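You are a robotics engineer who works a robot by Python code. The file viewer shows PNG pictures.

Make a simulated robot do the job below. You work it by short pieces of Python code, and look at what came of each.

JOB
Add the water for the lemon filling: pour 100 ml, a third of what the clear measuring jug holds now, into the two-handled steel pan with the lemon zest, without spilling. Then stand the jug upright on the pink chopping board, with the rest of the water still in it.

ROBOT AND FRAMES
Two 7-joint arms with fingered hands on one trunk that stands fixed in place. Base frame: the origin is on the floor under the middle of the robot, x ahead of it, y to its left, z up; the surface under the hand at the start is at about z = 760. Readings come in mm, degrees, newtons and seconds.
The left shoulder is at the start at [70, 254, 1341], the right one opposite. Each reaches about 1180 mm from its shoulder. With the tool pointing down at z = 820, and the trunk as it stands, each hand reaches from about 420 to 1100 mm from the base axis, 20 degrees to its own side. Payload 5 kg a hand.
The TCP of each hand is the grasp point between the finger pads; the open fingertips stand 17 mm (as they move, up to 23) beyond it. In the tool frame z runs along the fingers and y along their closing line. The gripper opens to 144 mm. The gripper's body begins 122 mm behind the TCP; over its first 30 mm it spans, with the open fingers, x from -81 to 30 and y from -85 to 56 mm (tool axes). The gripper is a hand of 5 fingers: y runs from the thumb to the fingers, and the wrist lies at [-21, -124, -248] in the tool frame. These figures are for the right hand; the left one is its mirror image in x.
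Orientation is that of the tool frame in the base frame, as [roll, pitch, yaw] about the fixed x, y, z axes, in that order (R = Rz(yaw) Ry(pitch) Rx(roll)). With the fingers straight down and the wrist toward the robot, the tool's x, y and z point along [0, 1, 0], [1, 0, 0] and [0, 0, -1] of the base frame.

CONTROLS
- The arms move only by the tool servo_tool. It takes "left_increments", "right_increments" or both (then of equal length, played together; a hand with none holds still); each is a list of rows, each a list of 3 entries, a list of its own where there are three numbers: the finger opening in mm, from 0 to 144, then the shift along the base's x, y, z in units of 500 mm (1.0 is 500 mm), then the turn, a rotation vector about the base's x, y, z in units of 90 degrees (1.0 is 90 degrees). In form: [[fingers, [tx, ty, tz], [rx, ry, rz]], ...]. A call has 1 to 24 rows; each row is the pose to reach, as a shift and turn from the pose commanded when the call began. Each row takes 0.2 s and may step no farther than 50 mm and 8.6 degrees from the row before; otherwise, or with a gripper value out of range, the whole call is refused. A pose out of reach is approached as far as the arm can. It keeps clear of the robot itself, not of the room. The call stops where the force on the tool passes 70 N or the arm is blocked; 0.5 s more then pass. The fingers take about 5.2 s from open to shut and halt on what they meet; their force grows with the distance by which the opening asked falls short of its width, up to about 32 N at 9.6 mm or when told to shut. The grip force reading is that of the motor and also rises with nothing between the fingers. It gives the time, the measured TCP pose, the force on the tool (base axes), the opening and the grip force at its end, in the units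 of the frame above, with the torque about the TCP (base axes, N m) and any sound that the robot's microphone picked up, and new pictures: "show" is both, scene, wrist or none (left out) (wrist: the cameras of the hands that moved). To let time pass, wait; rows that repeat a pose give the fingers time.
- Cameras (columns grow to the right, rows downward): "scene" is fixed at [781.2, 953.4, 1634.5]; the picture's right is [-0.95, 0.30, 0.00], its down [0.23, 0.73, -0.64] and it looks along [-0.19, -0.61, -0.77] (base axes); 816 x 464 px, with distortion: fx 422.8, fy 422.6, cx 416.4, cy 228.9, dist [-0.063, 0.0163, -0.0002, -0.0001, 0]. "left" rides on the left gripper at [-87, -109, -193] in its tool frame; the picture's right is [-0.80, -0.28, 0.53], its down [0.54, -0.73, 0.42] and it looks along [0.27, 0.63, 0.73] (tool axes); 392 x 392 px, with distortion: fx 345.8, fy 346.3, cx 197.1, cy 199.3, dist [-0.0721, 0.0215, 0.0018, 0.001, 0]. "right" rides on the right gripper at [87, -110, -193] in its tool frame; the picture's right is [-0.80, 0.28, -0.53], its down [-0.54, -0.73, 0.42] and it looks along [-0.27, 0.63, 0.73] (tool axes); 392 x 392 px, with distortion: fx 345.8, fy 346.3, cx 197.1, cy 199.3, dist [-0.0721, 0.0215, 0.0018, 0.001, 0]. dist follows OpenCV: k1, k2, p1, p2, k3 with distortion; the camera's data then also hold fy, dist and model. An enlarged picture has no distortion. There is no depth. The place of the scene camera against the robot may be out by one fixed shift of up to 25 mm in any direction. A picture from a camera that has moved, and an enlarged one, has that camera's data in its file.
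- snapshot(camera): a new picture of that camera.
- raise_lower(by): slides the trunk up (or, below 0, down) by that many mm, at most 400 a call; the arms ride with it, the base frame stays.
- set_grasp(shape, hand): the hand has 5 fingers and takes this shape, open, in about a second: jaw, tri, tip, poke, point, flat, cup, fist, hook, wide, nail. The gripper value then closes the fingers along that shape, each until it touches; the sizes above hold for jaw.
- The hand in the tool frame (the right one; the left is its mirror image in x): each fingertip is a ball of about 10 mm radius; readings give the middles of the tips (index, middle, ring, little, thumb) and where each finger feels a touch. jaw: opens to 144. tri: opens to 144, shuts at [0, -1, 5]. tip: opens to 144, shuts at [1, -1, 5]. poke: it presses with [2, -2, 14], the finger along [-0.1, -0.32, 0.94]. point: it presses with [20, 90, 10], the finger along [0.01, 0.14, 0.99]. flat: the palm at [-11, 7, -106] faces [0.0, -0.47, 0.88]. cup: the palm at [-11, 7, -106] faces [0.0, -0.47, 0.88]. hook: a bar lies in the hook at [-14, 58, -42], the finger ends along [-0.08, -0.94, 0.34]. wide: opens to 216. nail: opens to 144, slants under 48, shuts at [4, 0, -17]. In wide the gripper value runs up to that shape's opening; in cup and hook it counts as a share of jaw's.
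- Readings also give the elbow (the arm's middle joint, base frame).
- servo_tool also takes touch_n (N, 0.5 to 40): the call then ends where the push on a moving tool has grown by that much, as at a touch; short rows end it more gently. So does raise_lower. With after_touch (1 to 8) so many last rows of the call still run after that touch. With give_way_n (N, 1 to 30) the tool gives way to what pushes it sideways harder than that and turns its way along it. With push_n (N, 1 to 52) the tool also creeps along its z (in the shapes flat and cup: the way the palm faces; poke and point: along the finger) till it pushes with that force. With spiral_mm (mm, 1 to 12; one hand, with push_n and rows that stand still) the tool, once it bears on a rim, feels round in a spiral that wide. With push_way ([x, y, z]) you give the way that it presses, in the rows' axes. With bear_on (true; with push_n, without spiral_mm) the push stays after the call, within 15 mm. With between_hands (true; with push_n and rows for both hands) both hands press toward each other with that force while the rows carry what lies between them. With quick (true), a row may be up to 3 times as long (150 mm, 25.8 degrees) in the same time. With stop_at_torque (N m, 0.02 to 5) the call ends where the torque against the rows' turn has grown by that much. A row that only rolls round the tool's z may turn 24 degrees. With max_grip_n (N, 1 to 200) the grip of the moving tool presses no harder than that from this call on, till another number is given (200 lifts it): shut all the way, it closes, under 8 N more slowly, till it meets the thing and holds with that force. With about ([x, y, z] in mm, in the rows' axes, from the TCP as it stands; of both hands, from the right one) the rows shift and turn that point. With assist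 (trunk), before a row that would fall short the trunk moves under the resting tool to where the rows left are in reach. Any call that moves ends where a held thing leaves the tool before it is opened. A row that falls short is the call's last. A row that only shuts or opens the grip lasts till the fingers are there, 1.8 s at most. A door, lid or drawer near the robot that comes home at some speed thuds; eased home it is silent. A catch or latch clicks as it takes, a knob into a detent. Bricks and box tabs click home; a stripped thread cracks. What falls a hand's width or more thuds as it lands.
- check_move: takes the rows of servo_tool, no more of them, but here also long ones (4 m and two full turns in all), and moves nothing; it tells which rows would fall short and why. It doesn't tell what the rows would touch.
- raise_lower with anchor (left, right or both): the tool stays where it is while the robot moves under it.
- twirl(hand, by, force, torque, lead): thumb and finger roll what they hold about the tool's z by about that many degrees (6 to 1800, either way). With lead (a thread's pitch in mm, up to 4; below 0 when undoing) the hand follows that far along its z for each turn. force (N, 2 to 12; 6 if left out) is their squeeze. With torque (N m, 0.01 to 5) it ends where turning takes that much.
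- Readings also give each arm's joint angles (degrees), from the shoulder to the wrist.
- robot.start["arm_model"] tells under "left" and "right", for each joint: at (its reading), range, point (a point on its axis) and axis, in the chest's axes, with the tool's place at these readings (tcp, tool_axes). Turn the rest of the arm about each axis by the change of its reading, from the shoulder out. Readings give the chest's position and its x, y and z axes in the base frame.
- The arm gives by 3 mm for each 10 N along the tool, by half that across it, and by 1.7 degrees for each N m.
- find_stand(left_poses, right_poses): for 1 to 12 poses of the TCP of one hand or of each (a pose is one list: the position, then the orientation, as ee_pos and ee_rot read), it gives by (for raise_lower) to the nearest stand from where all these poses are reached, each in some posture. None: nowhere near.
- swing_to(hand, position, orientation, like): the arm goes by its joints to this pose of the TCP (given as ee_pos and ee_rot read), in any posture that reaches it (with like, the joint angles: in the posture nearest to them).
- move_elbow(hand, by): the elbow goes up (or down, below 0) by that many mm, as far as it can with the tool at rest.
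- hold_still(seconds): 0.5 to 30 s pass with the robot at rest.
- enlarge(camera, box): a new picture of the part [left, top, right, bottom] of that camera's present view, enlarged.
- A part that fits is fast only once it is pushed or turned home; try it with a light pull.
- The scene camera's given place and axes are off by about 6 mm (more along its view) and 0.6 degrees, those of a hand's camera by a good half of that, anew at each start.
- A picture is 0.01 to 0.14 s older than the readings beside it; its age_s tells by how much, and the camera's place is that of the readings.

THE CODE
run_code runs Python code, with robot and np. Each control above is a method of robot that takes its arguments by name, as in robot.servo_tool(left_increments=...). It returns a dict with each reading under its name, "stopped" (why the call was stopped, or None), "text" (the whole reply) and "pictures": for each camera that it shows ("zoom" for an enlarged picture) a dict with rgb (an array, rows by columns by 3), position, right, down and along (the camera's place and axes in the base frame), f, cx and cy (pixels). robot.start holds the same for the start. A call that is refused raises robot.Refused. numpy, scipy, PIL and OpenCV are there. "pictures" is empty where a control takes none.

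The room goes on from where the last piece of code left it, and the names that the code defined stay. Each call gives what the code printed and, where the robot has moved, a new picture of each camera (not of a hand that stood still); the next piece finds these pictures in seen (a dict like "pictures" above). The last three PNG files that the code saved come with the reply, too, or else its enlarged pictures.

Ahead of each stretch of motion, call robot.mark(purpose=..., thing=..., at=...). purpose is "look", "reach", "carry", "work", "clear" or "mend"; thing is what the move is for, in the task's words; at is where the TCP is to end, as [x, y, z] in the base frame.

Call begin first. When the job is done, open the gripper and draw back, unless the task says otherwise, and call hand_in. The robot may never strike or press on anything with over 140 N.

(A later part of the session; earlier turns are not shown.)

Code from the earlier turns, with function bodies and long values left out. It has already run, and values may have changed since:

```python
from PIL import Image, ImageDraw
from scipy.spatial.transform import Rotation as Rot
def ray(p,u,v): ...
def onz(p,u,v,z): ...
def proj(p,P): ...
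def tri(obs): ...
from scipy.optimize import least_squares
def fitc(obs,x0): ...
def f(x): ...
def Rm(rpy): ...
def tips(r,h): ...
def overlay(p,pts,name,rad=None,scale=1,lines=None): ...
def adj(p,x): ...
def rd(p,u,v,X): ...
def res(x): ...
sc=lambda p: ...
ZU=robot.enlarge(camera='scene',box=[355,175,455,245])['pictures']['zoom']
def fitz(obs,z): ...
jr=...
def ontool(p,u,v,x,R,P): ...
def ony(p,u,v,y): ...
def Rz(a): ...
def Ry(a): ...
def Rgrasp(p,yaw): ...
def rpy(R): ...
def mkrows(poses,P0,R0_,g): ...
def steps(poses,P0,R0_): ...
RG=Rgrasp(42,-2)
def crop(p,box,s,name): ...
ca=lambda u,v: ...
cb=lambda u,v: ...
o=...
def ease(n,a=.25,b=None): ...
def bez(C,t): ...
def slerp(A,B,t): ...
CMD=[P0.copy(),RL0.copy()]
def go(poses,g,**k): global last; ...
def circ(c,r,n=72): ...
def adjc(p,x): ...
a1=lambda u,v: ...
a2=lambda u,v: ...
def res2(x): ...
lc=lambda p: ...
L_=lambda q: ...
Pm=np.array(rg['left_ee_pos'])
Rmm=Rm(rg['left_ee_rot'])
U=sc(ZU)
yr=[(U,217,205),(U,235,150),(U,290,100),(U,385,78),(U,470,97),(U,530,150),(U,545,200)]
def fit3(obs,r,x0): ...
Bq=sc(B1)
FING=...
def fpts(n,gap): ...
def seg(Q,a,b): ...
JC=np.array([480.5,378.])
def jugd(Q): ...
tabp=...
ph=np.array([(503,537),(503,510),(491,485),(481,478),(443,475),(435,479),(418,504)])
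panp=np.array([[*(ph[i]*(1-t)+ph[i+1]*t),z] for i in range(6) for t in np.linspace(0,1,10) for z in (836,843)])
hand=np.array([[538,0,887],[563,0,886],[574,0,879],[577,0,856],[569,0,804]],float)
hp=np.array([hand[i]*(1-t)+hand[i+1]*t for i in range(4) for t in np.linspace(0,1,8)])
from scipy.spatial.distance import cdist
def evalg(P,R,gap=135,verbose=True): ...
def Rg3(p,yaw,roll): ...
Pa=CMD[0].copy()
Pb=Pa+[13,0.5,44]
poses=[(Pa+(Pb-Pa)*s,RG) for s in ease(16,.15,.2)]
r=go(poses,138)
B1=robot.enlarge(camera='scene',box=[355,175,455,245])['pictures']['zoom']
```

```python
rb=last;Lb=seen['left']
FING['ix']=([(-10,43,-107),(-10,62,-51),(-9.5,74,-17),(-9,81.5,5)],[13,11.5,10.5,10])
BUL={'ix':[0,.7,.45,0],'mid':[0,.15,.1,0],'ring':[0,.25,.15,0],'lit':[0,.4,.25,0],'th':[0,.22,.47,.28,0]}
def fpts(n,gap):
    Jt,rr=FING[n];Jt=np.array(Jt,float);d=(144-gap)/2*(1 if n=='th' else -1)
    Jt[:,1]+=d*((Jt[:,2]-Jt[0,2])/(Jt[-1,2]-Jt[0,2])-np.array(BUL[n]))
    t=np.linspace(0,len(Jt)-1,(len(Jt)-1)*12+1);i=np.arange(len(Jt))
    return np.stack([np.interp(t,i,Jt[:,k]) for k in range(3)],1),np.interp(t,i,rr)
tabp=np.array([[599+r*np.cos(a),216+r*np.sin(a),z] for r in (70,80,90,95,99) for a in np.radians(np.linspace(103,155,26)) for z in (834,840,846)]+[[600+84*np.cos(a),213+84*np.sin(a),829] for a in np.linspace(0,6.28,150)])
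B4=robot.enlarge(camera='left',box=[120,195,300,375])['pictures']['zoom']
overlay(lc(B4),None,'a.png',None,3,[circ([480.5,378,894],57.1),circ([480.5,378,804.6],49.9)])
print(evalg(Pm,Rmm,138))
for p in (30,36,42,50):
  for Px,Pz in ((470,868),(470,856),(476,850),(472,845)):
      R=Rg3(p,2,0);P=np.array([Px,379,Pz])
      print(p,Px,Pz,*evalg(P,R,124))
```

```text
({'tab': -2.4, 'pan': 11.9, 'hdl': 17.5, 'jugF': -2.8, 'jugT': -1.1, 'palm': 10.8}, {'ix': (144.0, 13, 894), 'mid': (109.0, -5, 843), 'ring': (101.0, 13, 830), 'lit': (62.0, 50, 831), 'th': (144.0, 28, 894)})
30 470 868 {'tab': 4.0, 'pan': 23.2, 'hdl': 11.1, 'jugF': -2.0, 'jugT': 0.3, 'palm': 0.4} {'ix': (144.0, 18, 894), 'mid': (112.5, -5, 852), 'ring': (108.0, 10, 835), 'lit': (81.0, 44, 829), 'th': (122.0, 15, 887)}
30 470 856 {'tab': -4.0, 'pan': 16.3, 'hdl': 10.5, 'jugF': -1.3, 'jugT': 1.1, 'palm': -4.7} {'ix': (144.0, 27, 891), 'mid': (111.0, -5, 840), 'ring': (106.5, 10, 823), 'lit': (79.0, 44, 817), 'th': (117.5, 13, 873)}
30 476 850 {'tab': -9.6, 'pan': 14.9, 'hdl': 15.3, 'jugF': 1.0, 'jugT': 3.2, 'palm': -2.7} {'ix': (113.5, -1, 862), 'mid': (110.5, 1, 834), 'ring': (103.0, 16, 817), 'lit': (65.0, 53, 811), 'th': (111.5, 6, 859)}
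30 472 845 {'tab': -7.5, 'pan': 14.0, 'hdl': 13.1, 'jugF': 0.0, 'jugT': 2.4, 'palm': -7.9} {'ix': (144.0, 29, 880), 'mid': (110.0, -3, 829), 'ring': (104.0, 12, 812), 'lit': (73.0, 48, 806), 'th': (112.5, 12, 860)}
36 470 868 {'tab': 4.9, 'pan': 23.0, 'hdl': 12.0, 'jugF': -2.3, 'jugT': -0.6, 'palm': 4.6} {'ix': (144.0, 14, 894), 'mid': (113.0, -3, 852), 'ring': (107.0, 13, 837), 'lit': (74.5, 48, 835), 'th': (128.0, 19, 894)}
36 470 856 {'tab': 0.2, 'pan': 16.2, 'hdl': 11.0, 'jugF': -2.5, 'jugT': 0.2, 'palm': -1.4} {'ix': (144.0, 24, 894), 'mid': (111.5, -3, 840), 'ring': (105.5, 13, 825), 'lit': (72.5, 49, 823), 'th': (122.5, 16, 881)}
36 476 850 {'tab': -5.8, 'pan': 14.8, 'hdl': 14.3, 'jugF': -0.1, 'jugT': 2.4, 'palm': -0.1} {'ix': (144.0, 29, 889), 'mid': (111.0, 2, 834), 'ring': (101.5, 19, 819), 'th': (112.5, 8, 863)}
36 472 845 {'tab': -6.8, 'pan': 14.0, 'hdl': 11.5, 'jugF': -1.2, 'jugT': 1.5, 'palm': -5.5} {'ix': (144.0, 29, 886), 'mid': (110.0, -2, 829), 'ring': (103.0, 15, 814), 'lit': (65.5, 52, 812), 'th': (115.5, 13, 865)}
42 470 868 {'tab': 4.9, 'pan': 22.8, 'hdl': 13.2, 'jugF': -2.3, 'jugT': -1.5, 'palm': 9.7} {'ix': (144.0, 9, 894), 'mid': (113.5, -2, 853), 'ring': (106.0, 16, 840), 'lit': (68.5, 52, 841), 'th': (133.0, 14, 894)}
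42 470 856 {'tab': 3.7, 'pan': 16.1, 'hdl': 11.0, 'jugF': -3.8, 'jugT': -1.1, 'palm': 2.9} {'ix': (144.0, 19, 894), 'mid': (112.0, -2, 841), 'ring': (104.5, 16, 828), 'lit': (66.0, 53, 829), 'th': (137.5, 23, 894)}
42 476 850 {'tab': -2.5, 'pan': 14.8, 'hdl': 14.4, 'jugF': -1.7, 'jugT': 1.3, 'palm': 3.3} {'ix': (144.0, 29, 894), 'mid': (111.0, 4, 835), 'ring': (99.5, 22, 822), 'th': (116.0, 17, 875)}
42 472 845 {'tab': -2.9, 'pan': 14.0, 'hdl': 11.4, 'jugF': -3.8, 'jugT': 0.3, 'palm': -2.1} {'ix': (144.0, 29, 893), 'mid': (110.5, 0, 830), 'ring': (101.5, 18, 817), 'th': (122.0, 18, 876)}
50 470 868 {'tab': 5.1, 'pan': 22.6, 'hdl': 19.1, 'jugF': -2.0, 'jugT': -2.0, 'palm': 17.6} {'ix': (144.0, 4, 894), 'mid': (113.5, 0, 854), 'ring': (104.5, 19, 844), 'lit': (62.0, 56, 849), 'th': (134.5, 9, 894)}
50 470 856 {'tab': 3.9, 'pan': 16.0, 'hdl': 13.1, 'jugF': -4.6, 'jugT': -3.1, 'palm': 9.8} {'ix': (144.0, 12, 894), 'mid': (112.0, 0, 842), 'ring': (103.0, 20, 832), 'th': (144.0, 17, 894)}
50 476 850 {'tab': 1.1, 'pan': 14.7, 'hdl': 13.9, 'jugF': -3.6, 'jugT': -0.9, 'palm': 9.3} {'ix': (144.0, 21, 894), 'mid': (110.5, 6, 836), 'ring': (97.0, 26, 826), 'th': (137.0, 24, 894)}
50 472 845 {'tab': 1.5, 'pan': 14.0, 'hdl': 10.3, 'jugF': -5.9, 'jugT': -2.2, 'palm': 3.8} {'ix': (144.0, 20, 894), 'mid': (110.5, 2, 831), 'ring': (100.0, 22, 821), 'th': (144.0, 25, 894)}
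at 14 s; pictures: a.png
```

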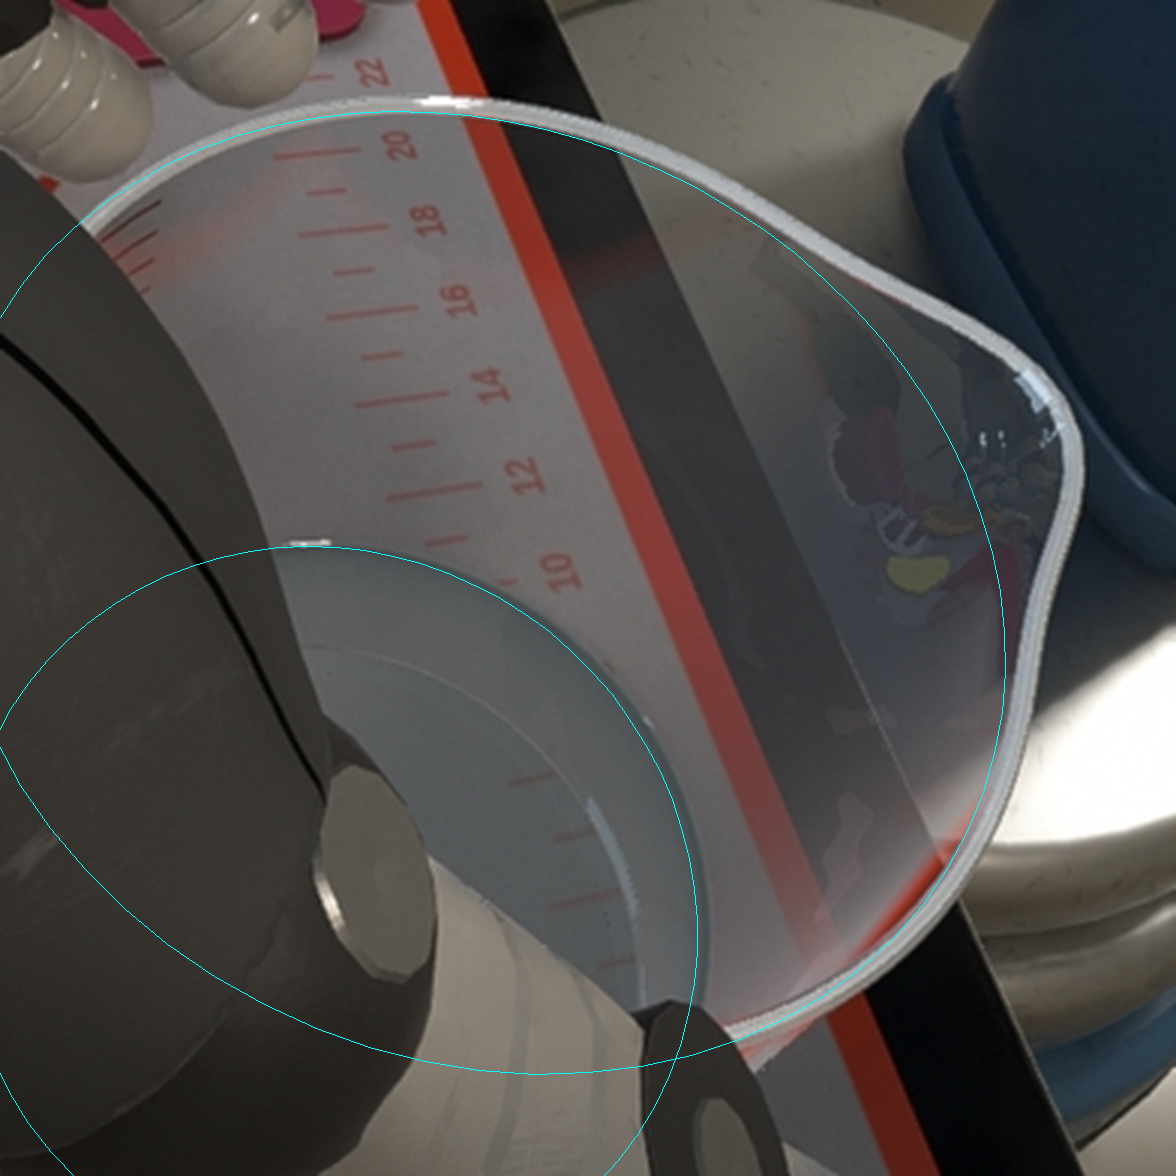

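```python
JC=np.array([479.3,378.2]);hp=hp+[-1.2,0.2,0]
def clr(P,R,gap):
    A=[fpts(n,gap) for n in FING];Q=np.vstack([a for a,_ in A])@R.T+P;rr=np.hstack([b for _,b in A])
    dt=cdist(Q,tabp).min(1)-rr;dj=jugd(Q)[0]-rr
    H=(hp-P)@R;pz=np.interp(H[:,1],[-45,-20,-5,4,17,34],[-136,-123,-113,-104,-96,-96])
    return dt.min(),dj[:-49].min(),dj[-49:].min(),((H[:,2]-pz)*.85-6.5).min(),dj[-1]-dj[-49:].min(),int(np.argmin(dt))
from scipy.optimize import minimize
def cost(x,tm):
    t,jf,jt,pl,tipgap,_=clr(x[:3],Rg3(*x[3:6]),x[6])
    return max(0,tm-t)**2+max(0,-1-jf)**2+max(0,0.5-jt)**2+max(0,3-pl)**2+.8*tipgap+.15*(x[2]-850)+.15*(x[0]-470)+.01*x[4]**2+.01*x[5]**2
for tm in (3,5,7):
  for x0 in ([472,379,865,36,1,0,124],[476,378,858,42,3,5,120],[478,378,870,30,0,5,120]):
    s=minimize(cost,x0,args=(tm,),method='Nelder-Mead',options=dict(maxfev=900,initial_simplex=np.vstack([x0,np.array(x0)+np.eye(7)*3])))
    x=s.x;print(tm,x,round(s.fun,1),np.array(clr(x[:3],Rg3(*x[3:6]),x[6])),evalg(x[:3],Rg3(*x[3:6]),x[6])[1])
```

```text
3 [480.6 378.9 857.2  41.3   5.8   3.9 112.9] 4.2 [ 2.6 -1.4  0.4  9.6  0.9 95. ] {'ix': (144.0, 26, 894), 'mid': (109.0, 10, 845), 'ring': (92.5, 28, 832), 'th': (111.5, 5, 862)}
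3 [482.6 379.5 852.9  50.4   3.5   1.4 111.4] 3.7 [ 2.7 -1.4  0.3 15.3  1.2 96. ] {'ix': (144.0, 24, 894), 'mid': (109.0, 13, 840), 'ring': (88.5, 34, 830), 'th': (110.5, 9, 865)}
3 [478.2 379.  862.4  34.3   3.6   3.4 113.7] 4.6 [ 2.8 -1.3  0.3  7.5  1.4 93. ] {'ix': (144.0, 24, 894), 'mid': (110.5, 4, 850), 'ring': (98.0, 21, 834), 'th': (112.5, 7, 868)}
5 [480.7 379.6 860.1  44.8   4.6   1.1 112.7] 4.9 [  4.7  -1.5   0.3  13.4   1.4 138. ] {'ix': (144.0, 23, 894), 'mid': (111.0, 11, 846), 'ring': (94.5, 31, 834), 'th': (111.5, 7, 871)}
5 [480.1 379.6 861.2  43.1   4.5   1.1 112.9] 4.9 [ 4.8 -1.4  0.3 12.4  1.5 96. ] {'ix': (144.0, 24, 894), 'mid': (111.5, 10, 847), 'ring': (96.0, 29, 834), 'th': (112.0, 7, 872)}
5 [482.7 379.6 860.6  47.8   6.3   1.1 113. ] 5.0 [ 4.9 -1.2  0.4 16.   1.3 97. ] {'ix': (144.0, 25, 894), 'mid': (110.0, 16, 847), 'ring': (90.5, 36, 836), 'th': (111.5, 6, 872)}
7 [477.2 379.8 868.8  35.9   4.   -0.1 114.6] 6.4 [ 6.6 -1.5  0.3  9.   2.3 94. ] {'ix': (139.0, 21, 894), 'mid': (114.5, 6, 853), 'ring': (103.5, 23, 838), 'th': (113.5, 6, 880)}
7 [479.7 379.7 866.6  40.9   5.9   0.6 114.1] 6.0 [ 6.7 -1.4  0.3 12.2  1.8 96. ] {'ix': (136.5, 22, 894), 'mid': (112.5, 11, 852), 'ring': (98.5, 29, 838), 'th': (113.0, 5, 877)}
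7 [481.3 379.8 865.3  45.    6.6   0.6 113.7] 6.0 [ 6.7 -1.4  0.3 15.2  1.6 98. ] {'ix': (139.0, 22, 894), 'mid': (112.0, 14, 851), 'ring': (95.0, 34, 839), 'th': (112.5, 5, 877)}
at 14 s; pictures: none, as the robot has not moved
```

```python
PG=np.array([477,379.5,862.]);RG2=Rg3(40,3.5,1)
off=CMD[0]-np.array(last['left_ee_pos']);print(off)
Pa=np.array(last['left_ee_pos'])
ss=ease(11,.35,.3)
true=[(bez([Pa,[478,379.3,885],PG],s),slerp(RG,RG2,min(1,s*1.4))) for s in ss]
gs=[132,127,123,123,123,123,119,119,119,119,119]
for (P,R),g in zip(true,gs):print(P,g,np.array(clr(P,R,g)))
robot.mark(purpose='reach',thing='clear measuring jug',at=list(PG))
r=go([(P+off,R) for P,R in true],gs,touch_n=2.0);print(r['text'])
B1=robot.enlarge(camera='scene',box=[355,175,455,245])['pictures']['zoom']
```

```text
[ 1.1  1.3 -2.2]
[485.3 378.  901.5] 132 [ 17.7   9.2   8.5  45.5   0.  147. ]
[484.6 378.1 899.9] 127 [ 16.6   6.6   5.7  43.6   0.  147. ]
[483.3 378.4 896.6] 123 [ 14.    4.    3.1  39.6   0.3 147. ]
[481.8 378.6 891.9] 123 [ 10.1   2.7   2.3  34.1   1.6 147. ]
[480.4 378.9 886.8] 123 [  6.5   1.7   1.7  28.6   2.8 147. ]
[479.2 379.1 881.5] 123 [  3.9   1.    1.4  23.1   3.7 147. ]
[478.3 379.3 875.9] 119 [  4.6  -0.4   0.5  18.1   3.2 145. ]
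[477.6 379.4 870.2] 119 [  4.   -1.3   0.8  14.2   3.5 140. ]
[477.2 379.5 865.1] 119 [  3.6  -1.7   1.1  11.    3.6 136. ]
[477.  379.5 862.4] 119 [  3.6  -1.7   1.3   9.5   3.7 135. ]
[477.  379.5 862. ] 119 [  3.6  -1.7   1.3   9.2   3.7 135. ]
time: 16.2
left_ee_pos: [476.8, 380.7, 861.9]
left_ee_rot: [178.5, 50.1, 1.9]
left_force: [-0.2, 0.4, -0.8]
left_torque: [0.02, 0.01, -0.01]
left_finger_gap: 119.9
left_grasp_force: 0.1
left_shape: jaw
left_fingertips: [[-8.3, 70.2, 6.2], [16.2, 69.5, 5.8], [39.4, 70.5, 0.1], [60.1, 70.2, -21.6], [-0.4, -70.6, 4.0]]
left_joint angles: [39.7, 56.1, -57.2, 80.7, 120.4, -100.5, -52.1]
left_elbow: [267.6, 626.0, 1130.5]
right_ee_pos: [829.7, 75.7, 1134.1]
right_ee_rot: [-179.9, 0.2, 89.8]
right_force: [0.0, 0.9, -0.1]
right_torque: [-0.01, 0.0, 0.0]
right_finger_gap: 143.6
right_grasp_force: 0.0
right_shape: jaw
right_fingertips: [[9.8, 80.5, 4.9], [-16.1, 82.3, 6.1], [-39.4, 82.4, 0.0], [-60.7, 79.3, -25.9], [0.4, -82.9, 3.6]]
right_joint angles: [58.8, -1.9, -38.2, 87.4, 12.2, -105.4, 40.0]
right_elbow: [482.3, -216.1, 1124.2]
left joints allow a turn about the tool's z of: [70.0, -230.0]
trunk travel left (down, up): [-438.0, 502.0]
chest position: [7.1, 3.0, 1340.3]
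chest axes: [[1.0, 0.0, -0.0058], [0.0, 1.0, -0.0026], [0.0058, 0.0026, 1.0]]
at 16 s; pictures: scene, left, 035_zoom.png
```

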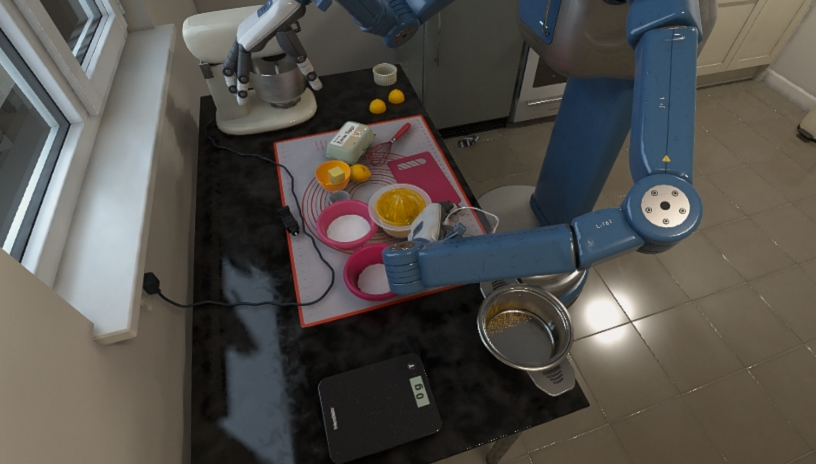

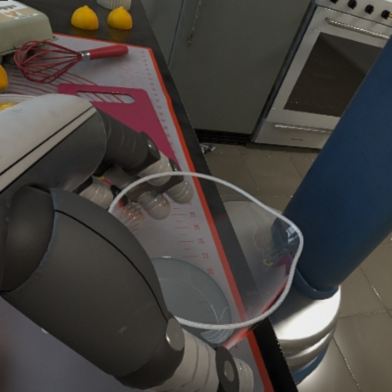

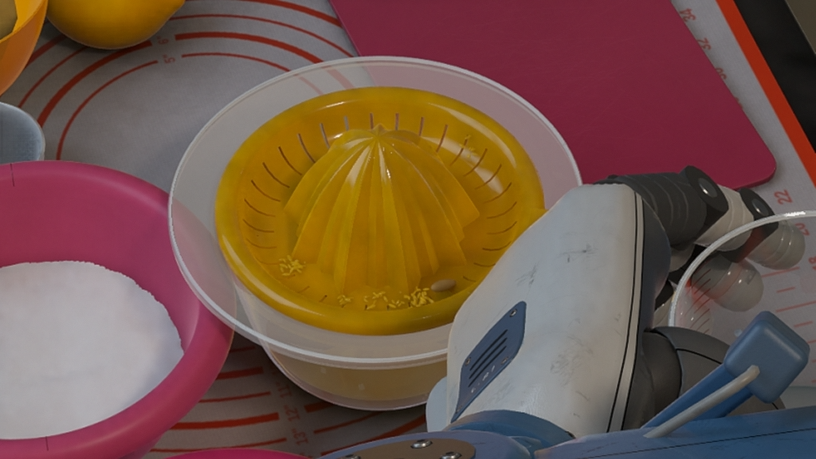

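```python
BOX=[100,155,315,370]
rref=last;REF=robot.enlarge(camera='left',box=BOX)['pictures']['zoom']
REFs=robot.enlarge(camera='left',box=[240,190,320,270])['pictures']['zoom']
r=go([(CMD[0],CMD[1])]*5,[113,108,102,96,94]);print(r['text'])
G1=robot.enlarge(camera='left',box=BOX)['pictures']['zoom']
Image.fromarray(np.hstack([REF['rgb'],G1['rgb']])).resize((1568,784),Image.BICUBIC).save('a.png')
```

```text
time: 17.8
left_ee_pos: [476.5, 380.7, 861.4]
left_ee_rot: [178.4, 50.0, 1.8]
left_force: [-1.0, 0.7, 0.1]
left_mean force: [-0.42, 0.58, 0.11]
left_torque: [-0.01, -0.01, 0.0]
left_finger_gap: 103.2
left_grasp_force: 31.1
left_shape: jaw
left_fingertips: [[-8.4, 62.7, 5.7], [15.9, 63.0, 5.9], [39.2, 59.5, -0.6], [60.1, 60.6, -18.1], [0.2, -60.0, 5.4]]
left_touch: [[-7.7, 56.5, -3.3], [13.8, 56.5, 5.7], [36.1, 51.6, 0.8], -, [-0.2, -53.0, -1.6]]
left_joint angles: [39.7, 56.1, -57.3, 80.8, 120.3, -100.4, -52.2]
left_elbow: [267.6, 626.0, 1130.5]
right_ee_pos: [829.7, 75.7, 1134.1]
right_ee_rot: [-179.9, 0.2, 89.8]
right_force: [-0.1, 1.0, 0.1]
right_mean force: [-0.27, 0.11, -0.15]
right_torque: [0.02, -0.02, -0.02]
right_finger_gap: 143.6
right_grasp_force: 0.0
right_shape: jaw
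right_fingertips: [[9.8, 80.5, 4.9], [-16.1, 82.3, 6.1], [-39.4, 82.4, 0.0], [-60.7, 79.3, -25.9], [0.4, -82.9, 3.6]]
right_joint angles: [58.8, -1.9, -38.2, 87.4, 12.2, -105.4, 40.0]
right_elbow: [486.7, -216.7, 1125.6]
left joints allow a turn about the tool's z of: [70.0, -230.0]
trunk travel left (down, up): [-438.0, 502.0]
chest position: [7.1, 3.1, 1340.3]
chest axes: [[1.0, 0.0, -0.0058], [0.0, 1.0, -0.0026], [0.0058, 0.0026, 1.0]]
at 18 s; pictures: scene, left, a.png
```

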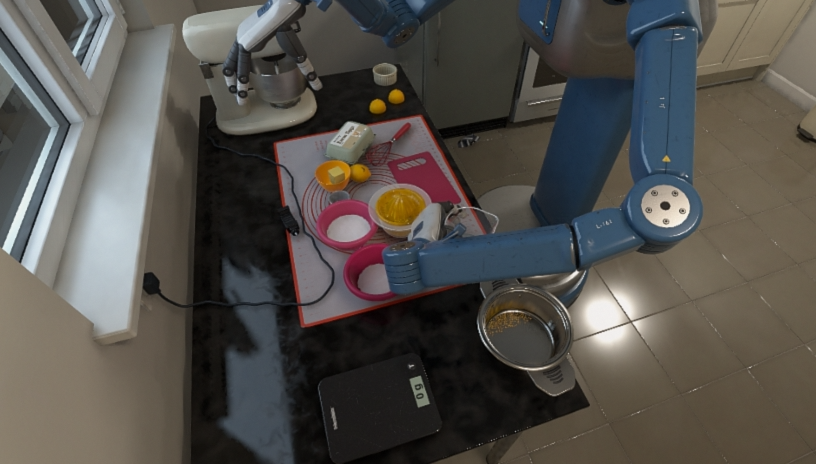

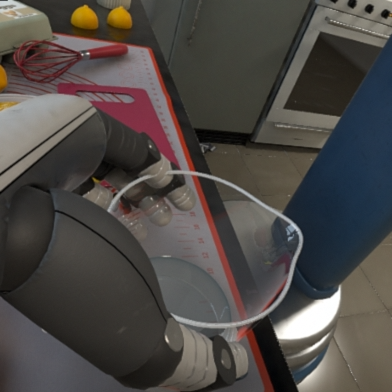

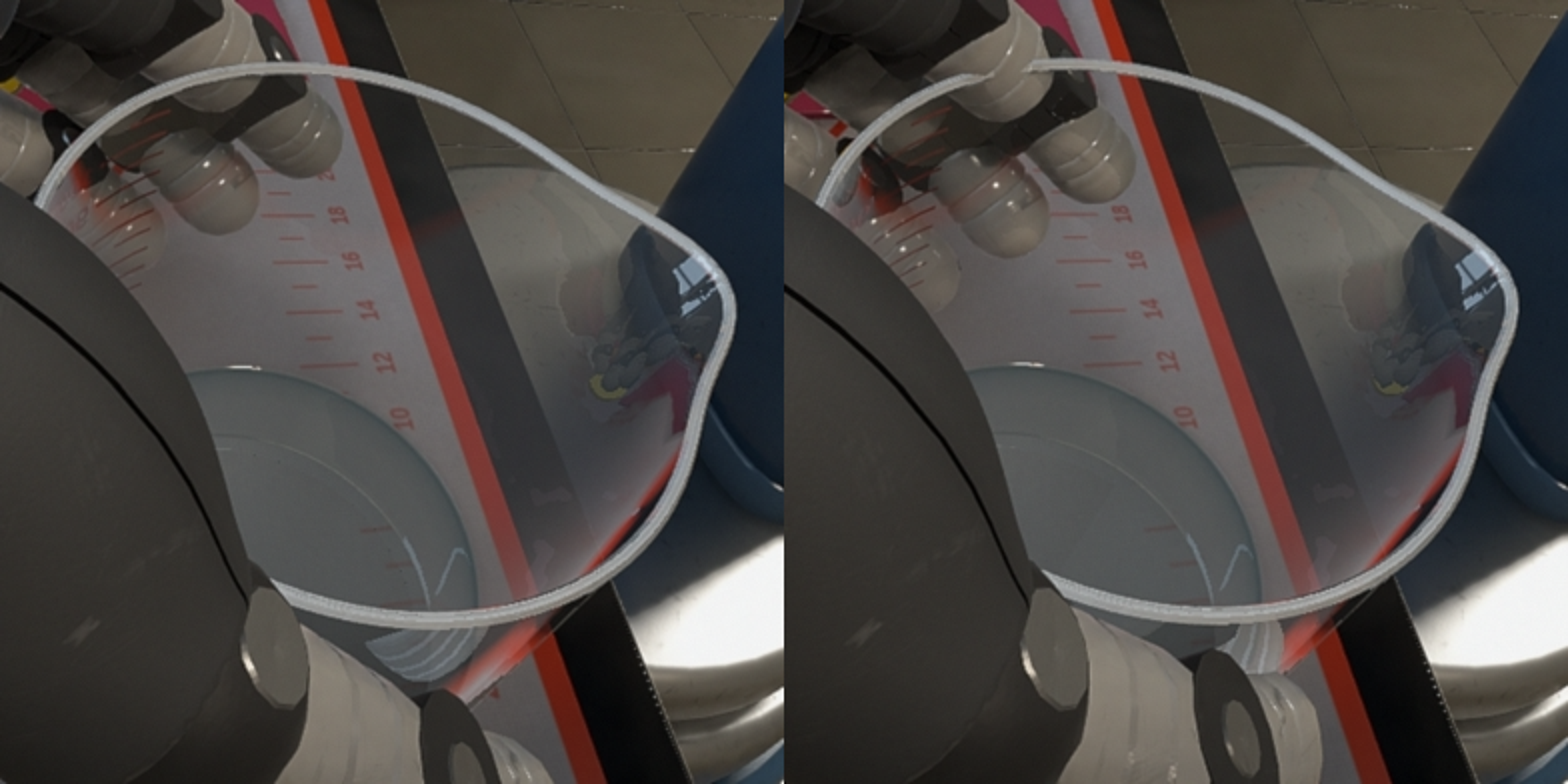

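```python
rgrip=last
Pt=np.array(last['left_ee_pos']);Rt=Rm(last['left_ee_rot'])
JO=np.array([479.3,378.5,761.])
Jp=Rt.T@(JO-Pt);JR=Rt.T.copy()     # jug frame in the tool frame
H_=131.3
zz=(np.arange(132)+.5)*H_/132
def vol(theta,h):
    # axisymmetric inner volume below level h (measured from the inner bottom centre)
    t=np.radians(theta);r=47.2+0.0705*zz
    d=np.clip((zz*np.cos(t)-h)/np.sin(t)/r,-1,1)
    return (r*r*(np.arccos(d)-d*np.sqrt(1-d*d))).sum()*H_/132/1000
def cap(theta,L=None,pw=2):
    t=np.radians(theta);z=np.linspace(60,H_,200);r=47.2+.0705*z
    if L:r=r+13.5*np.clip((z-(H_-L))/L,0,1)**pw
    return vol(theta,(z*np.cos(t)-r*np.sin(t)).max())
for th in range(52,78,2):print(th,round(cap(th)),round(cap(th,25)),round(cap(th,40)),round(cap(th,40,1)))
```

```text
52 476 354 339 339
54 435 317 298 298
56 395 283 260 258
58 356 250 225 222
60 318 220 194 187
62 281 192 166 155
64 247 166 140 125
66 213 141 117 99
68 182 119 97 75
70 152 98 78 63
72 125 79 62 51
74 99 62 48 40
76 75 47 35 31
at 18 s; pictures: none, as the robot has not moved
```

```python
LIP=np.array([-70.,0,133])
def tcp_for(lipP,tilt,yaw=0,pt=None):
    Rj=Rz(yaw)@Ry(-tilt);R=Rj@JR.T
    o=np.array(lipP,float)-Rj@(LIP if pt is None else np.array(pt,float))
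    return o-R@Jp,R
def jugpose(P,R):return P+R@Jp,R@JR
js=np.array([[(49+.068*z)*np.cos(a),(49+.068*z)*np.sin(a),z] for z in np.linspace(0,133,15) for a in np.linspace(0,6.28,40)]+[[r*np.cos(a),r*np.sin(a),0] for r in(0,15,30,40) for a in np.linspace(0,6.28,20)]+list(hp-JO))
PAN=np.array([450.3,625.1,847])
env={'pan':np.vstack([circ(PAN,99.4,150),circ(PAN,88,150),panp]),'bowl':circ([706,388,825],81),'juicer':np.vstack([tabp,circ([599,215,850],40),circ([599,215,878],10)])}
def jclr(P,R):
    o,Rj=jugpose(P,R);Q=js@Rj.T+o
    A=[fpts(n,102) for n in FING];F=np.vstack([a for a,_ in A])@R.T+P;rr=np.hstack([b for _,b in A])
    return [round(min(cdist(Q,v).min(),(cdist(F,v).min(1)-rr).min())) for v in env.values()]
def arclen(C,ss):
    t=np.linspace(0,1,400);Q=np.array([bez(C,x) for x in t]);L=np.r_[0,np.cumsum(np.linalg.norm(np.diff(Q,axis=0),axis=1))]
    return [bez(C,np.interp(s*L[-1],L,t)) for s in ss]
sm=lambda x:(lambda y:y*y*(3-2*y))(np.clip(x,0,1))
Pe,Re=tcp_for([476,625,925],45);print(Pe)
Pa,Ra=CMD[0].copy(),CMD[1].copy()
n=24;ss=ease(n,.3,.4)
Ps=arclen([Pa,Pa+[0,0,110],Pa+[10,30,150],Pe+[-10,-90,45],Pe],ss)
poses=[(P,slerp(Ra,Re,sm(((i+1)/n-.3)/.7))) for i,P in enumerate(Ps)]
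cl=np.array([jclr(*q) for q in poses]);print(cl.T);print(steps(poses,Pa,Ra).max(0))
print(robot.check_move(left_increments=mkrows(poses,Pa,Ra,94))['text'])
if cl[:,0].min()>=20:
    robot.mark(purpose='carry',thing='clear measuring jug',at=list(Pe))
    r=go(poses,94);print(r['text'])
    G2=robot.enlarge(camera='left',box=BOX)['pictures']['zoom']
    Image.fromarray(np.hstack([G1['rgb'],G2['rgb']])).resize((1568,784),Image.BICUBIC).save('a.png')
```

```text
[546.6 627.2 949.5]
[[ 27  28  30  37  45  44  39  32  31  35  38  37  35  30  24  18  13  12  14  17  19  21  22  22]
 [ 48  50  53  55  57  63  74  87  94  95  96  97  99 102 105 110 115 121 127 132 135 137 138 138]
 [  6   8   9  14  22  37  57  67  79  95 111 128 145 163 182 201 219 233 241 248 252 255 256 256]]
[22.3  4. ]
every row is in reach
left fingertips at the last pose, as now bent (base frame): [[538.0, 565.0, 949.0], [562.0, 564.0, 948.0], [585.0, 569.0, 951.0], [608.0, 568.0, 967.0], [543.0, 687.0, 943.0]]
at 18 s; pictures: scene
```

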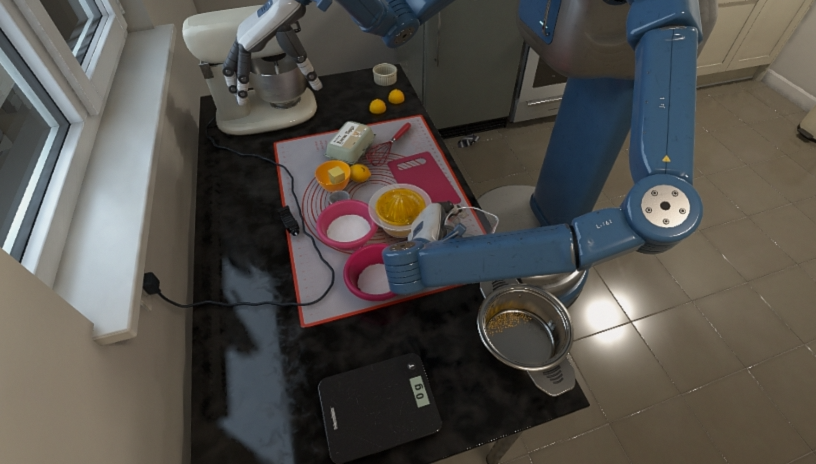

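```python
Pe,Re=tcp_for([478,624,930],45)
Ps=arclen([Pa,Pa+[0,0,125],Pa+[10,20,175],Pe+[5,-90,60],Pe],ss)
poses=[(P,slerp(Ra,Re,sm(((i+1)/n-.27)/.73))) for i,P in enumerate(Ps)]
cl=np.array([jclr(*q) for q in poses]);print(cl.T);print(steps(poses,Pa,Ra).max(0))
if cl[:,0].min()>=22:
    robot.mark(purpose='carry',thing='clear measuring jug',at=list(Pe))
    r=go(poses,94);print(r['text'])
    G2=robot.enlarge(camera='left',box=BOX)['pictures']['zoom']
    Image.fromarray(np.hstack([G1['rgb'],G2['rgb']])).resize((1568,784),Image.BICUBIC).save('a.png')
```

```text
[[ 27  28  31  38  46  45  43  41  45  52  55  55  53  49  41  34  27  24  25  25  25  26  27  28]
 [ 48  50  53  55  57  65  78  94  98 102 105 107 108 109 110 113 117 123 128 132 135 137 138 138]
 [  6   8  10  14  23  39  56  63  77  94 111 128 145 163 182 201 219 235 244 250 254 256 257 257]]
[23.8  3.8]
time: 23.1
left_ee_pos: [547.4, 627.1, 955.2]
left_ee_rot: [177.1, 5.2, 1.2]
left_force: [0.8, 0.1, -2.7]
left_torque: [0.05, 0.12, -0.04]
left_finger_gap: 102.2
left_grasp_force: 27.1
left_shape: jaw
left_fingertips: [[-8.4, 62.6, 5.0], [15.9, 63.0, 5.9], [39.0, 58.2, 0.2], [60.1, 60.6, -18.1], [0.5, -60.4, 4.4]]
left_touch: [[-7.9, 56.4, -2.3], [14.0, 54.5, 6.1], [35.6, 50.8, 2.3], -, [0.5, -53.9, 0.0]]
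left_joint angles: [36.3, 79.5, -43.8, 80.7, 122.4, -87.8, -92.7]
left_elbow: [155.4, 709.7, 1264.2]
right_ee_pos: [829.9, 75.9, 1133.8]
right_ee_rot: [-179.9, 0.2, 89.9]
right_force: [-0.4, 0.3, -1.3]
right_torque: [-0.01, 0.02, -0.03]
right_finger_gap: 143.6
right_grasp_force: 0.0
right_shape: jaw
right_fingertips: [[9.8, 80.5, 4.9], [-16.1, 82.3, 6.1], [-39.4, 82.4, 0.0], [-60.7, 79.3, -25.9], [0.4, -82.9, 3.6]]
right_joint angles: [58.8, -1.8, -38.2, 87.4, 12.3, -105.3, 40.0]
right_elbow: [486.7, -216.7, 1125.6]
left joints allow a turn about the tool's z of: [90.0, -80.0]
trunk travel left (down, up): [-438.0, 502.0]
chest position: [7.8, 5.2, 1340.0]
chest axes: [[1.0, 0.0, -0.0057], [-0.0001, 1.0, -0.0037], [0.0057, 0.0037, 1.0]]
at 23 s; pictures: scene, left, a.png
```

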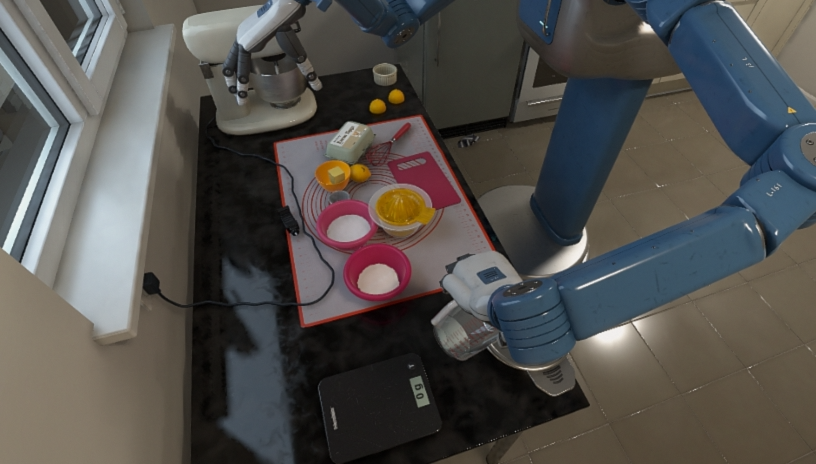

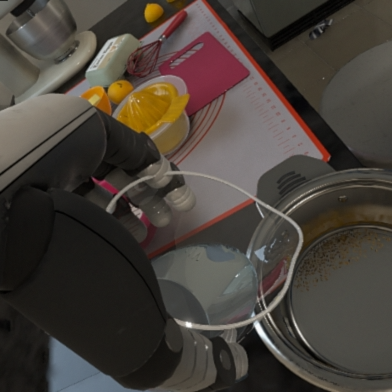

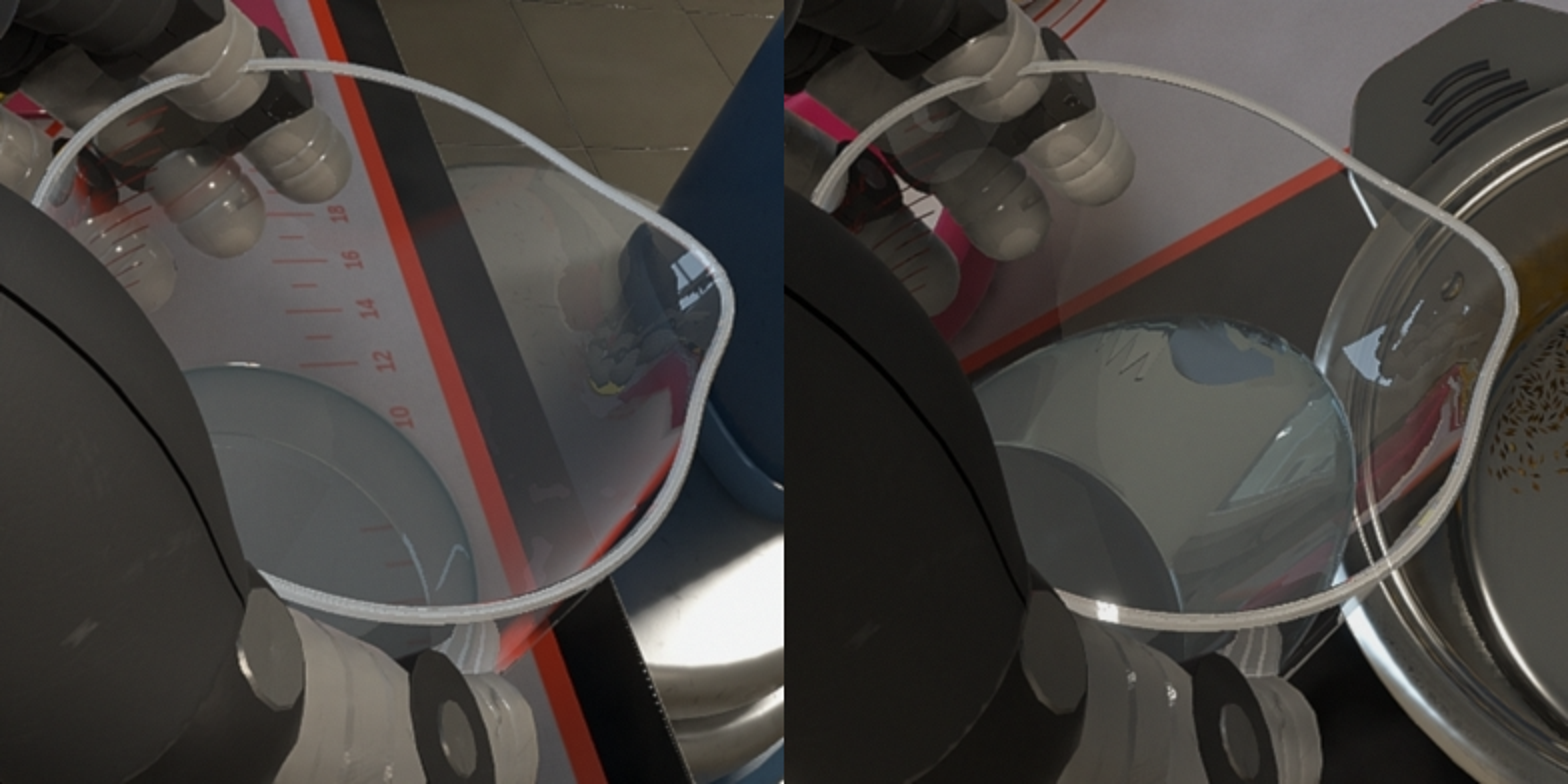

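```python
from scipy.optimize import brentq
r45=last
ZB=1.7
def meas(r):return jugpose(np.array(r['left_ee_pos']),Rm(r['left_ee_rot']))
def tiltof(r):return np.degrees(np.arccos(meas(r)[1][2,2]))
def wline(r,V):
    o,Rj=meas(r);up=Rj[2];th=max(tiltof(r),.3);h=brentq(lambda h:vol(th,h)-V,-80,140)
    a=np.linspace(0,2*np.pi,181);c=up[0]*np.cos(a)+up[1]*np.sin(a)
    z=np.clip((h-47.2*c)/(up[2]+.0705*c),0,H_);rr=47.2+.0705*z
    return np.c_[rr*np.cos(a),rr*np.sin(a),z+ZB]@Rj.T+o
def rimline(r):
    o,Rj=meas(r);a=np.linspace(-np.pi,np.pi,181);rr=57.2+13.3*np.exp(-(np.degrees(a)/17)**2)
    return np.c_[-rr*np.cos(a),rr*np.sin(a),133+0*a]@Rj.T+o
def botline(r):
    o,Rj=meas(r);return circ([0,0,ZB],47.2)@Rj.T+o
overlay(lc(G2),None,'a.png',None,3,[wline(r45,300),rimline(r45),botline(r45),circ(PAN,99.4)])
overlay(lc(G1),None,'b.png',None,3,[wline(rgrip,300),rimline(rgrip)])
o,Rj=meas(r45);lip=o+Rj@LIP;print(lip,tiltof(r45),Rj[2])
overlay(lc(seen['left']),np.array([[lip[0],lip[1],765],[450,625,765]]),'c.png',None,2,[circ(PAN,99.4),np.array([lip,[lip[0],lip[1],765]])])
w0=robot.hold_still(seconds=3);print({k:v for k,v in w0.items() if 'force' in k or 'torque' in k})
```

```text
code28:6: RuntimeWarning: invalid value encountered in arccos
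  def tiltof(r):return np.degrees(np.arccos(meas(r)[1][2,2]))
Traceback (most recent call last):
  File "code28", line 18, in <module>
    overlay(lc(G1),None,'b.png',None,3,[wline(rgrip,300),rimline(rgrip)])
                                        ~~~~~^^^^^^^^^^^
  File "code28", line 8, in wline
    o,Rj=meas(r);up=Rj[2];th=max(tiltof(r),.3);h=brentq(lambda h:vol(th,h)-V,-80,140)
                                                 ~~~~~~^^^^^^^^^^^^^^^^^^^^^^^^^^^^^^
ValueError: The function value at x=-80.0 is NaN; solver cannot continue.
at 23 s; pictures: a.png
```

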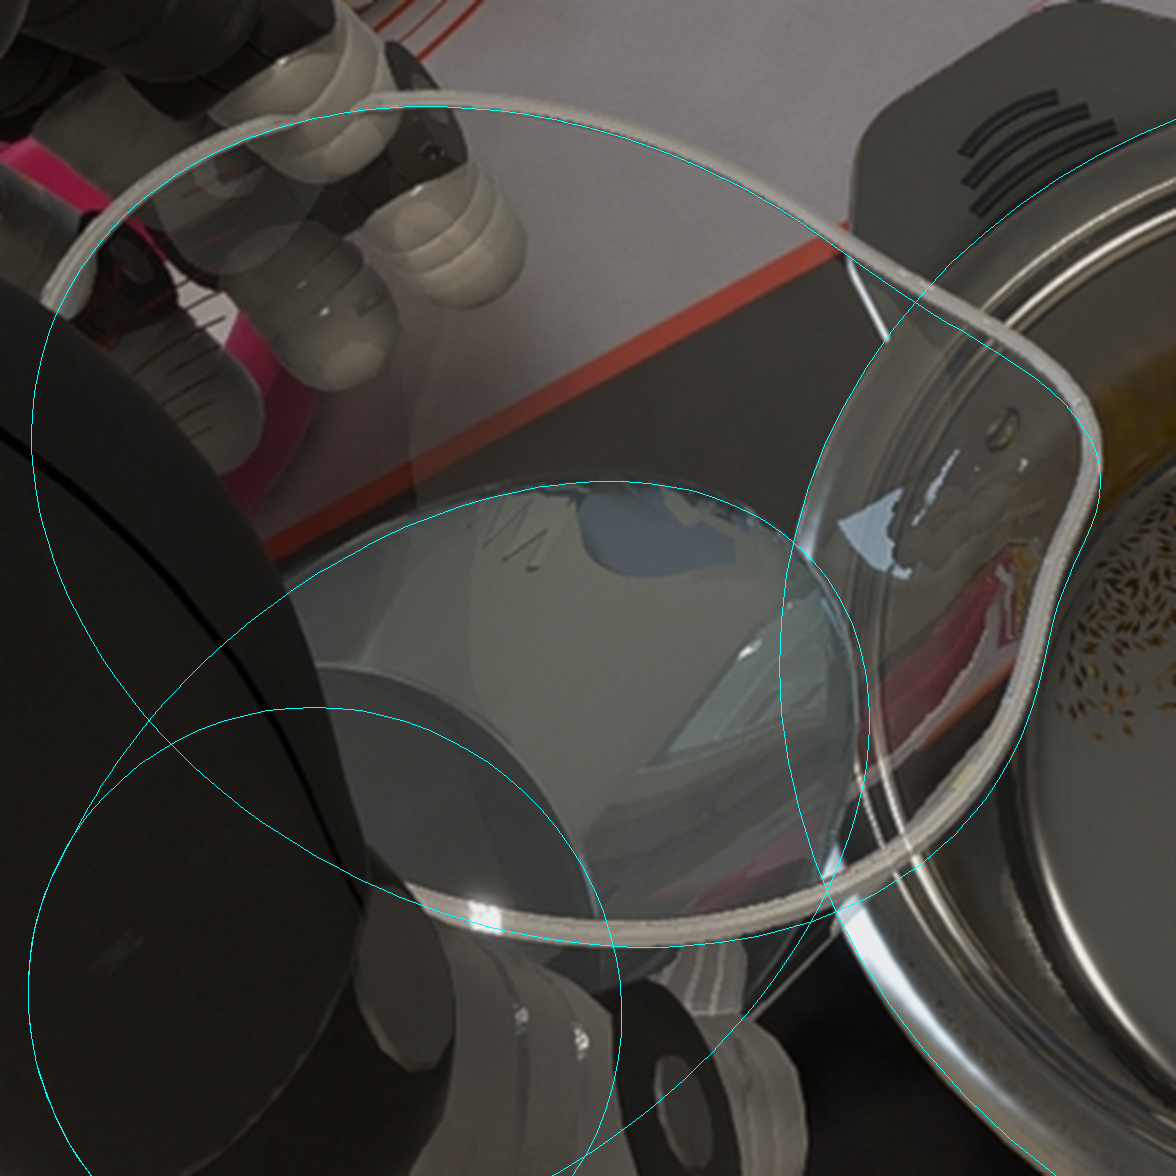

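```python
def tiltof(r):return np.degrees(np.arccos(min(1,meas(r)[1][2,2])))
SP=[0.,13.3,17.]
def rimline(r):
    o,Rj=meas(r);a=np.linspace(-np.pi,np.pi,721);rr=57.2+SP[1]*np.exp(-((np.degrees(a)-SP[0])/SP[2])**2)
    return np.c_[-rr*np.cos(a),rr*np.sin(a),133+0*a]@Rj.T+o
def pdist(q,L):
    a=L[:-1];b=L[1:];d=b-a;t=np.clip(((q-a)*d).sum(1)/np.maximum((d*d).sum(1),1e-9),0,1);e=q-(a+t[:,None]*d);i=np.argmin((e*e).sum(1))
    return np.linalg.norm(e[i])*np.sign(d[i,0]*e[i,1]-d[i,1]*e[i,0])
px3=lambda L:(np.array(L,float)+.5)/3-.5
rimG=px3([(60,280),(120,195),(220,133),(420,98),(550,110),(700,160),(820,228),(920,285),(1010,337),(1060,380),(1088,425),(1090,480),(1065,555),(1040,630),(1015,705),(965,785),(880,860),(750,918),(620,935),(500,920)])
watG=px3([(300,566),(420,505),(520,480),(620,472),(720,492),(800,547),(845,620),(857,720),(842,820)])
watG1=(np.array([(195,370),(240,364),(300,371),(360,398),(420,450),(460,510),(477,580)],float)+.5)/2-.5
Jp0=Jp.copy();JR0=JR.copy()
def f(x):
    global Jp,JR
    Jp=Jp0+JR0@x[:3];JR=JR0@Rot.from_rotvec(np.radians([x[3],x[4],0])).as_matrix();SP[:]=x[5:8]
    a=proj(lc(G2),rimline(r45));b=proj(lc(G2),wline(r45,x[8]));c=proj(lc(G1),wline(rgrip,x[8]))
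    return [pdist(q,a) for q in rimG]+[pdist(q,b) for q in watG]+[pdist(q,c) for q in watG1]+list(x[:3]/3)+list(x[3:5]/.5)+[(x[8]-300)/1.]
s=least_squares(f,[0,0,0,0,0,0,13.3,17,300],diff_step=None);print(np.round(s.x,2).tolist(),s.fun);f(s.x)
o,Rj=meas(r45);lip=o+Rj@LIP;print(lip,tiltof(r45),Rj[2]*57.3)
overlay(lc(seen['left']),np.array([[lip[0],lip[1],765],[450,625,765]]),'c.png',None,2,[circ(PAN,99.4),np.array([lip,[lip[0],lip[1],765]])])
w0=robot.hold_still(seconds=3);print({k:v for k,v in w0.items() if 'force' in k or 'torque' in k})
```

```text
[-1.96, -3.27, -0.08, -0.59, 1.25, -1.13, 13.89, 18.71, 301.16] [ 0.4 -1.8 -1.1  1.3  1.2  1.6  1.5  0.3 -0.2 -0.2 -0.2  0.6 -0.2 -0.8 -0.5  0.7  1.  -0.2 -1.  -0.2  1.5  0.8 -0.6 -0.3  0.2  0.1  0.3 -0.6  0.5 -1.5  0.3
  1.8  1.5  0.8  1.6  1.  -0.7 -1.1 -0.  -1.2  2.5  1.2]
[476.4 622.9 932.6] 43.5673699337198 [39.5 -0.4 41.5]
{'left_force': [-0.5, 0.9, -4.0], 'left_mean force': [0.14, -0.08, -3.75], 'left_torque': [-0.04, 0.16, 0.01], 'left_grasp_force': 27.5, 'right_force': [0.0, -0.3, -0.2], 'right_mean force': [0.03, 0.08, -0.06], 'right_torque': [-0.05, -0.01, 0.01], 'right_grasp_force': 0.0}
at 26 s; pictures: scene, c.png
```

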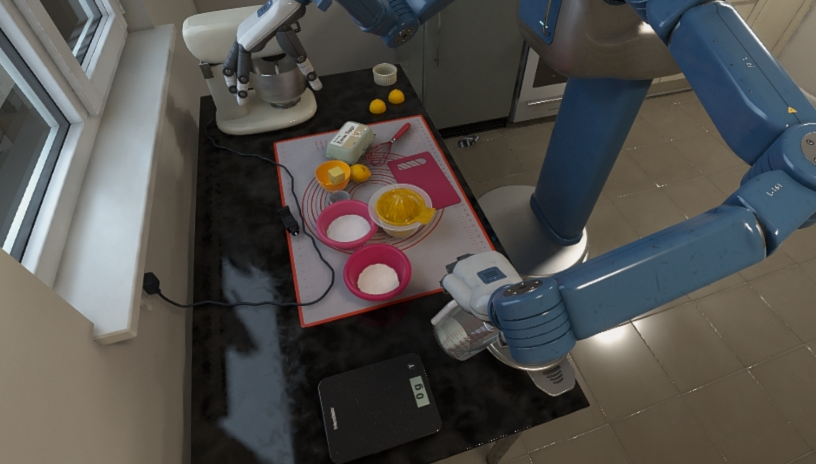

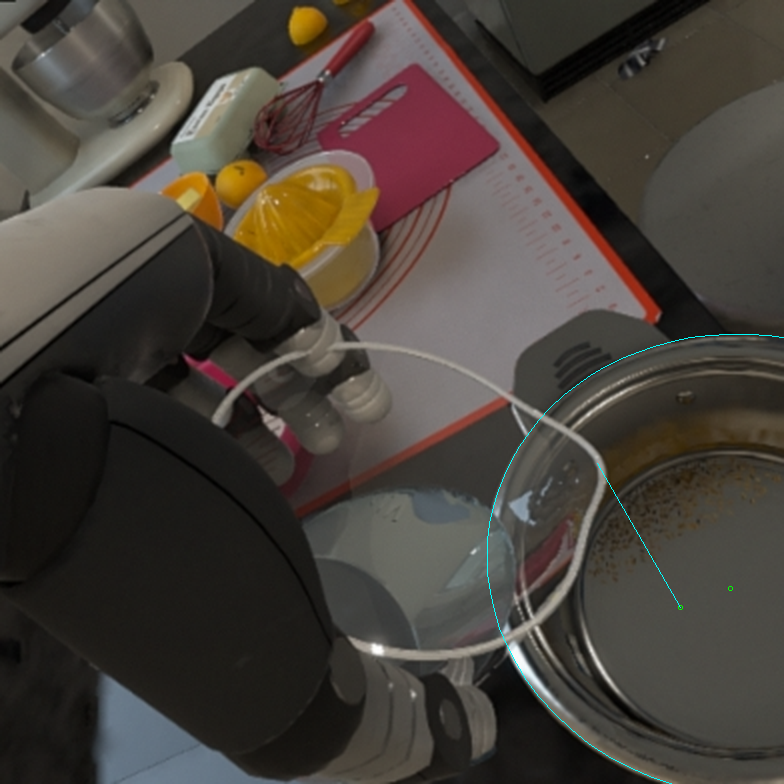

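```python
def tcp_for(lipP,tilt,yaw=0,pt=None):
    Rj=Rz(yaw)@Ry(-tilt);R=Rj@JR0.T
    o=np.array(lipP,float)-Rj@(LIP if pt is None else np.array(pt,float))
    return o-R@Jp0,R
LP=np.array([476,624,903.])
l0=np.array([478,624,930.])
poses=[tcp_for(l0+(LP-l0)*min(1,s*1.1),45+12*s) for s in ease(14,.15,.7)]
print([jclr(*q)[0] for q in poses])
robot.mark(purpose='work',thing='pour 100 ml of water from the jug into the steel pan',at=list(poses[-1][0]))
BOX2=[150,150,392,392]
r=go(poses,94);print(r['text'])
Ga=robot.enlarge(camera='left',box=BOX2)['pictures']['zoom']
w1=robot.hold_still(seconds=1.5);print(w1['left_mean force'],w1['time'],tiltof(w1),[l for l in w1['text'].split('\n') if 'sound' in l or 'hear' in l])
Gb=robot.enlarge(camera='left',box=BOX2)['pictures']['zoom']
G3=robot.enlarge(camera='left',box=BOX)['pictures']['zoom']
Image.fromarray(np.hstack([Ga['rgb'],Gb['rgb']])).resize((1568,784),Image.BICUBIC).save('a.png')
overlay(lc(G3),None,'b.png',None,3,[wline(w1,300),wline(w1,250),wline(w1,200),rimline(w1)])
```

```text
[26, 26, 26, 26, 25, 24, 24, 23, 23, 23, 24, 24, 24, 24]
time: 29.0
left_ee_pos: [538.0, 626.8, 942.2]
left_ee_rot: [176.7, -7.0, 1.3]
left_force: [0.6, 0.1, -3.5]
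left_torque: [0.02, 0.13, -0.02]
left_finger_gap: 102.1
left_grasp_force: 28.8
left_shape: jaw
left_fingertips: [[-8.6, 62.5, 6.1], [15.9, 63.0, 5.9], [39.3, 59.2, -0.2], [60.1, 60.6, -18.1], [0.9, -61.3, 4.0]]
left_touch: [[-8.1, 55.8, -1.7], [13.7, 55.0, 6.8], [36.8, 52.7, 2.0], -, [1.0, -54.1, -0.8]]
left_joint angles: [27.5, 88.6, -44.8, 88.6, 131.8, -70.9, -105.7]
left_elbow: [108.9, 722.5, 1319.5]
right_ee_pos: [829.8, 75.9, 1134.0]
right_ee_rot: [-179.9, 0.2, 89.9]
right_force: [0.1, -0.3, 0.2]
right_torque: [-0.01, 0.0, -0.03]
right_finger_gap: 143.6
right_grasp_force: 0.0
right_shape: jaw
right_fingertips: [[9.8, 80.5, 4.9], [-16.1, 82.3, 6.1], [-39.4, 82.4, 0.0], [-60.7, 79.3, -25.9], [0.4, -82.9, 3.6]]
right_joint angles: [58.8, -1.8, -38.2, 87.4, 12.3, -105.3, 40.0]
right_elbow: [486.7, -216.7, 1125.6]
left joints allow a turn about the tool's z of: [100.0, -120.0]
trunk travel left (down, up): [-438.0, 502.0]
chest position: [7.3, 5.2, 1340.0]
chest axes: [[1.0, 0.0, -0.0053], [0.0, 1.0, -0.0037], [0.0053, 0.0037, 1.0]]
[-0.15, 0.12, -3.65] 30.5 55.773860031599895 []
at 31 s; pictures: scene, left, a.png, b.png
```

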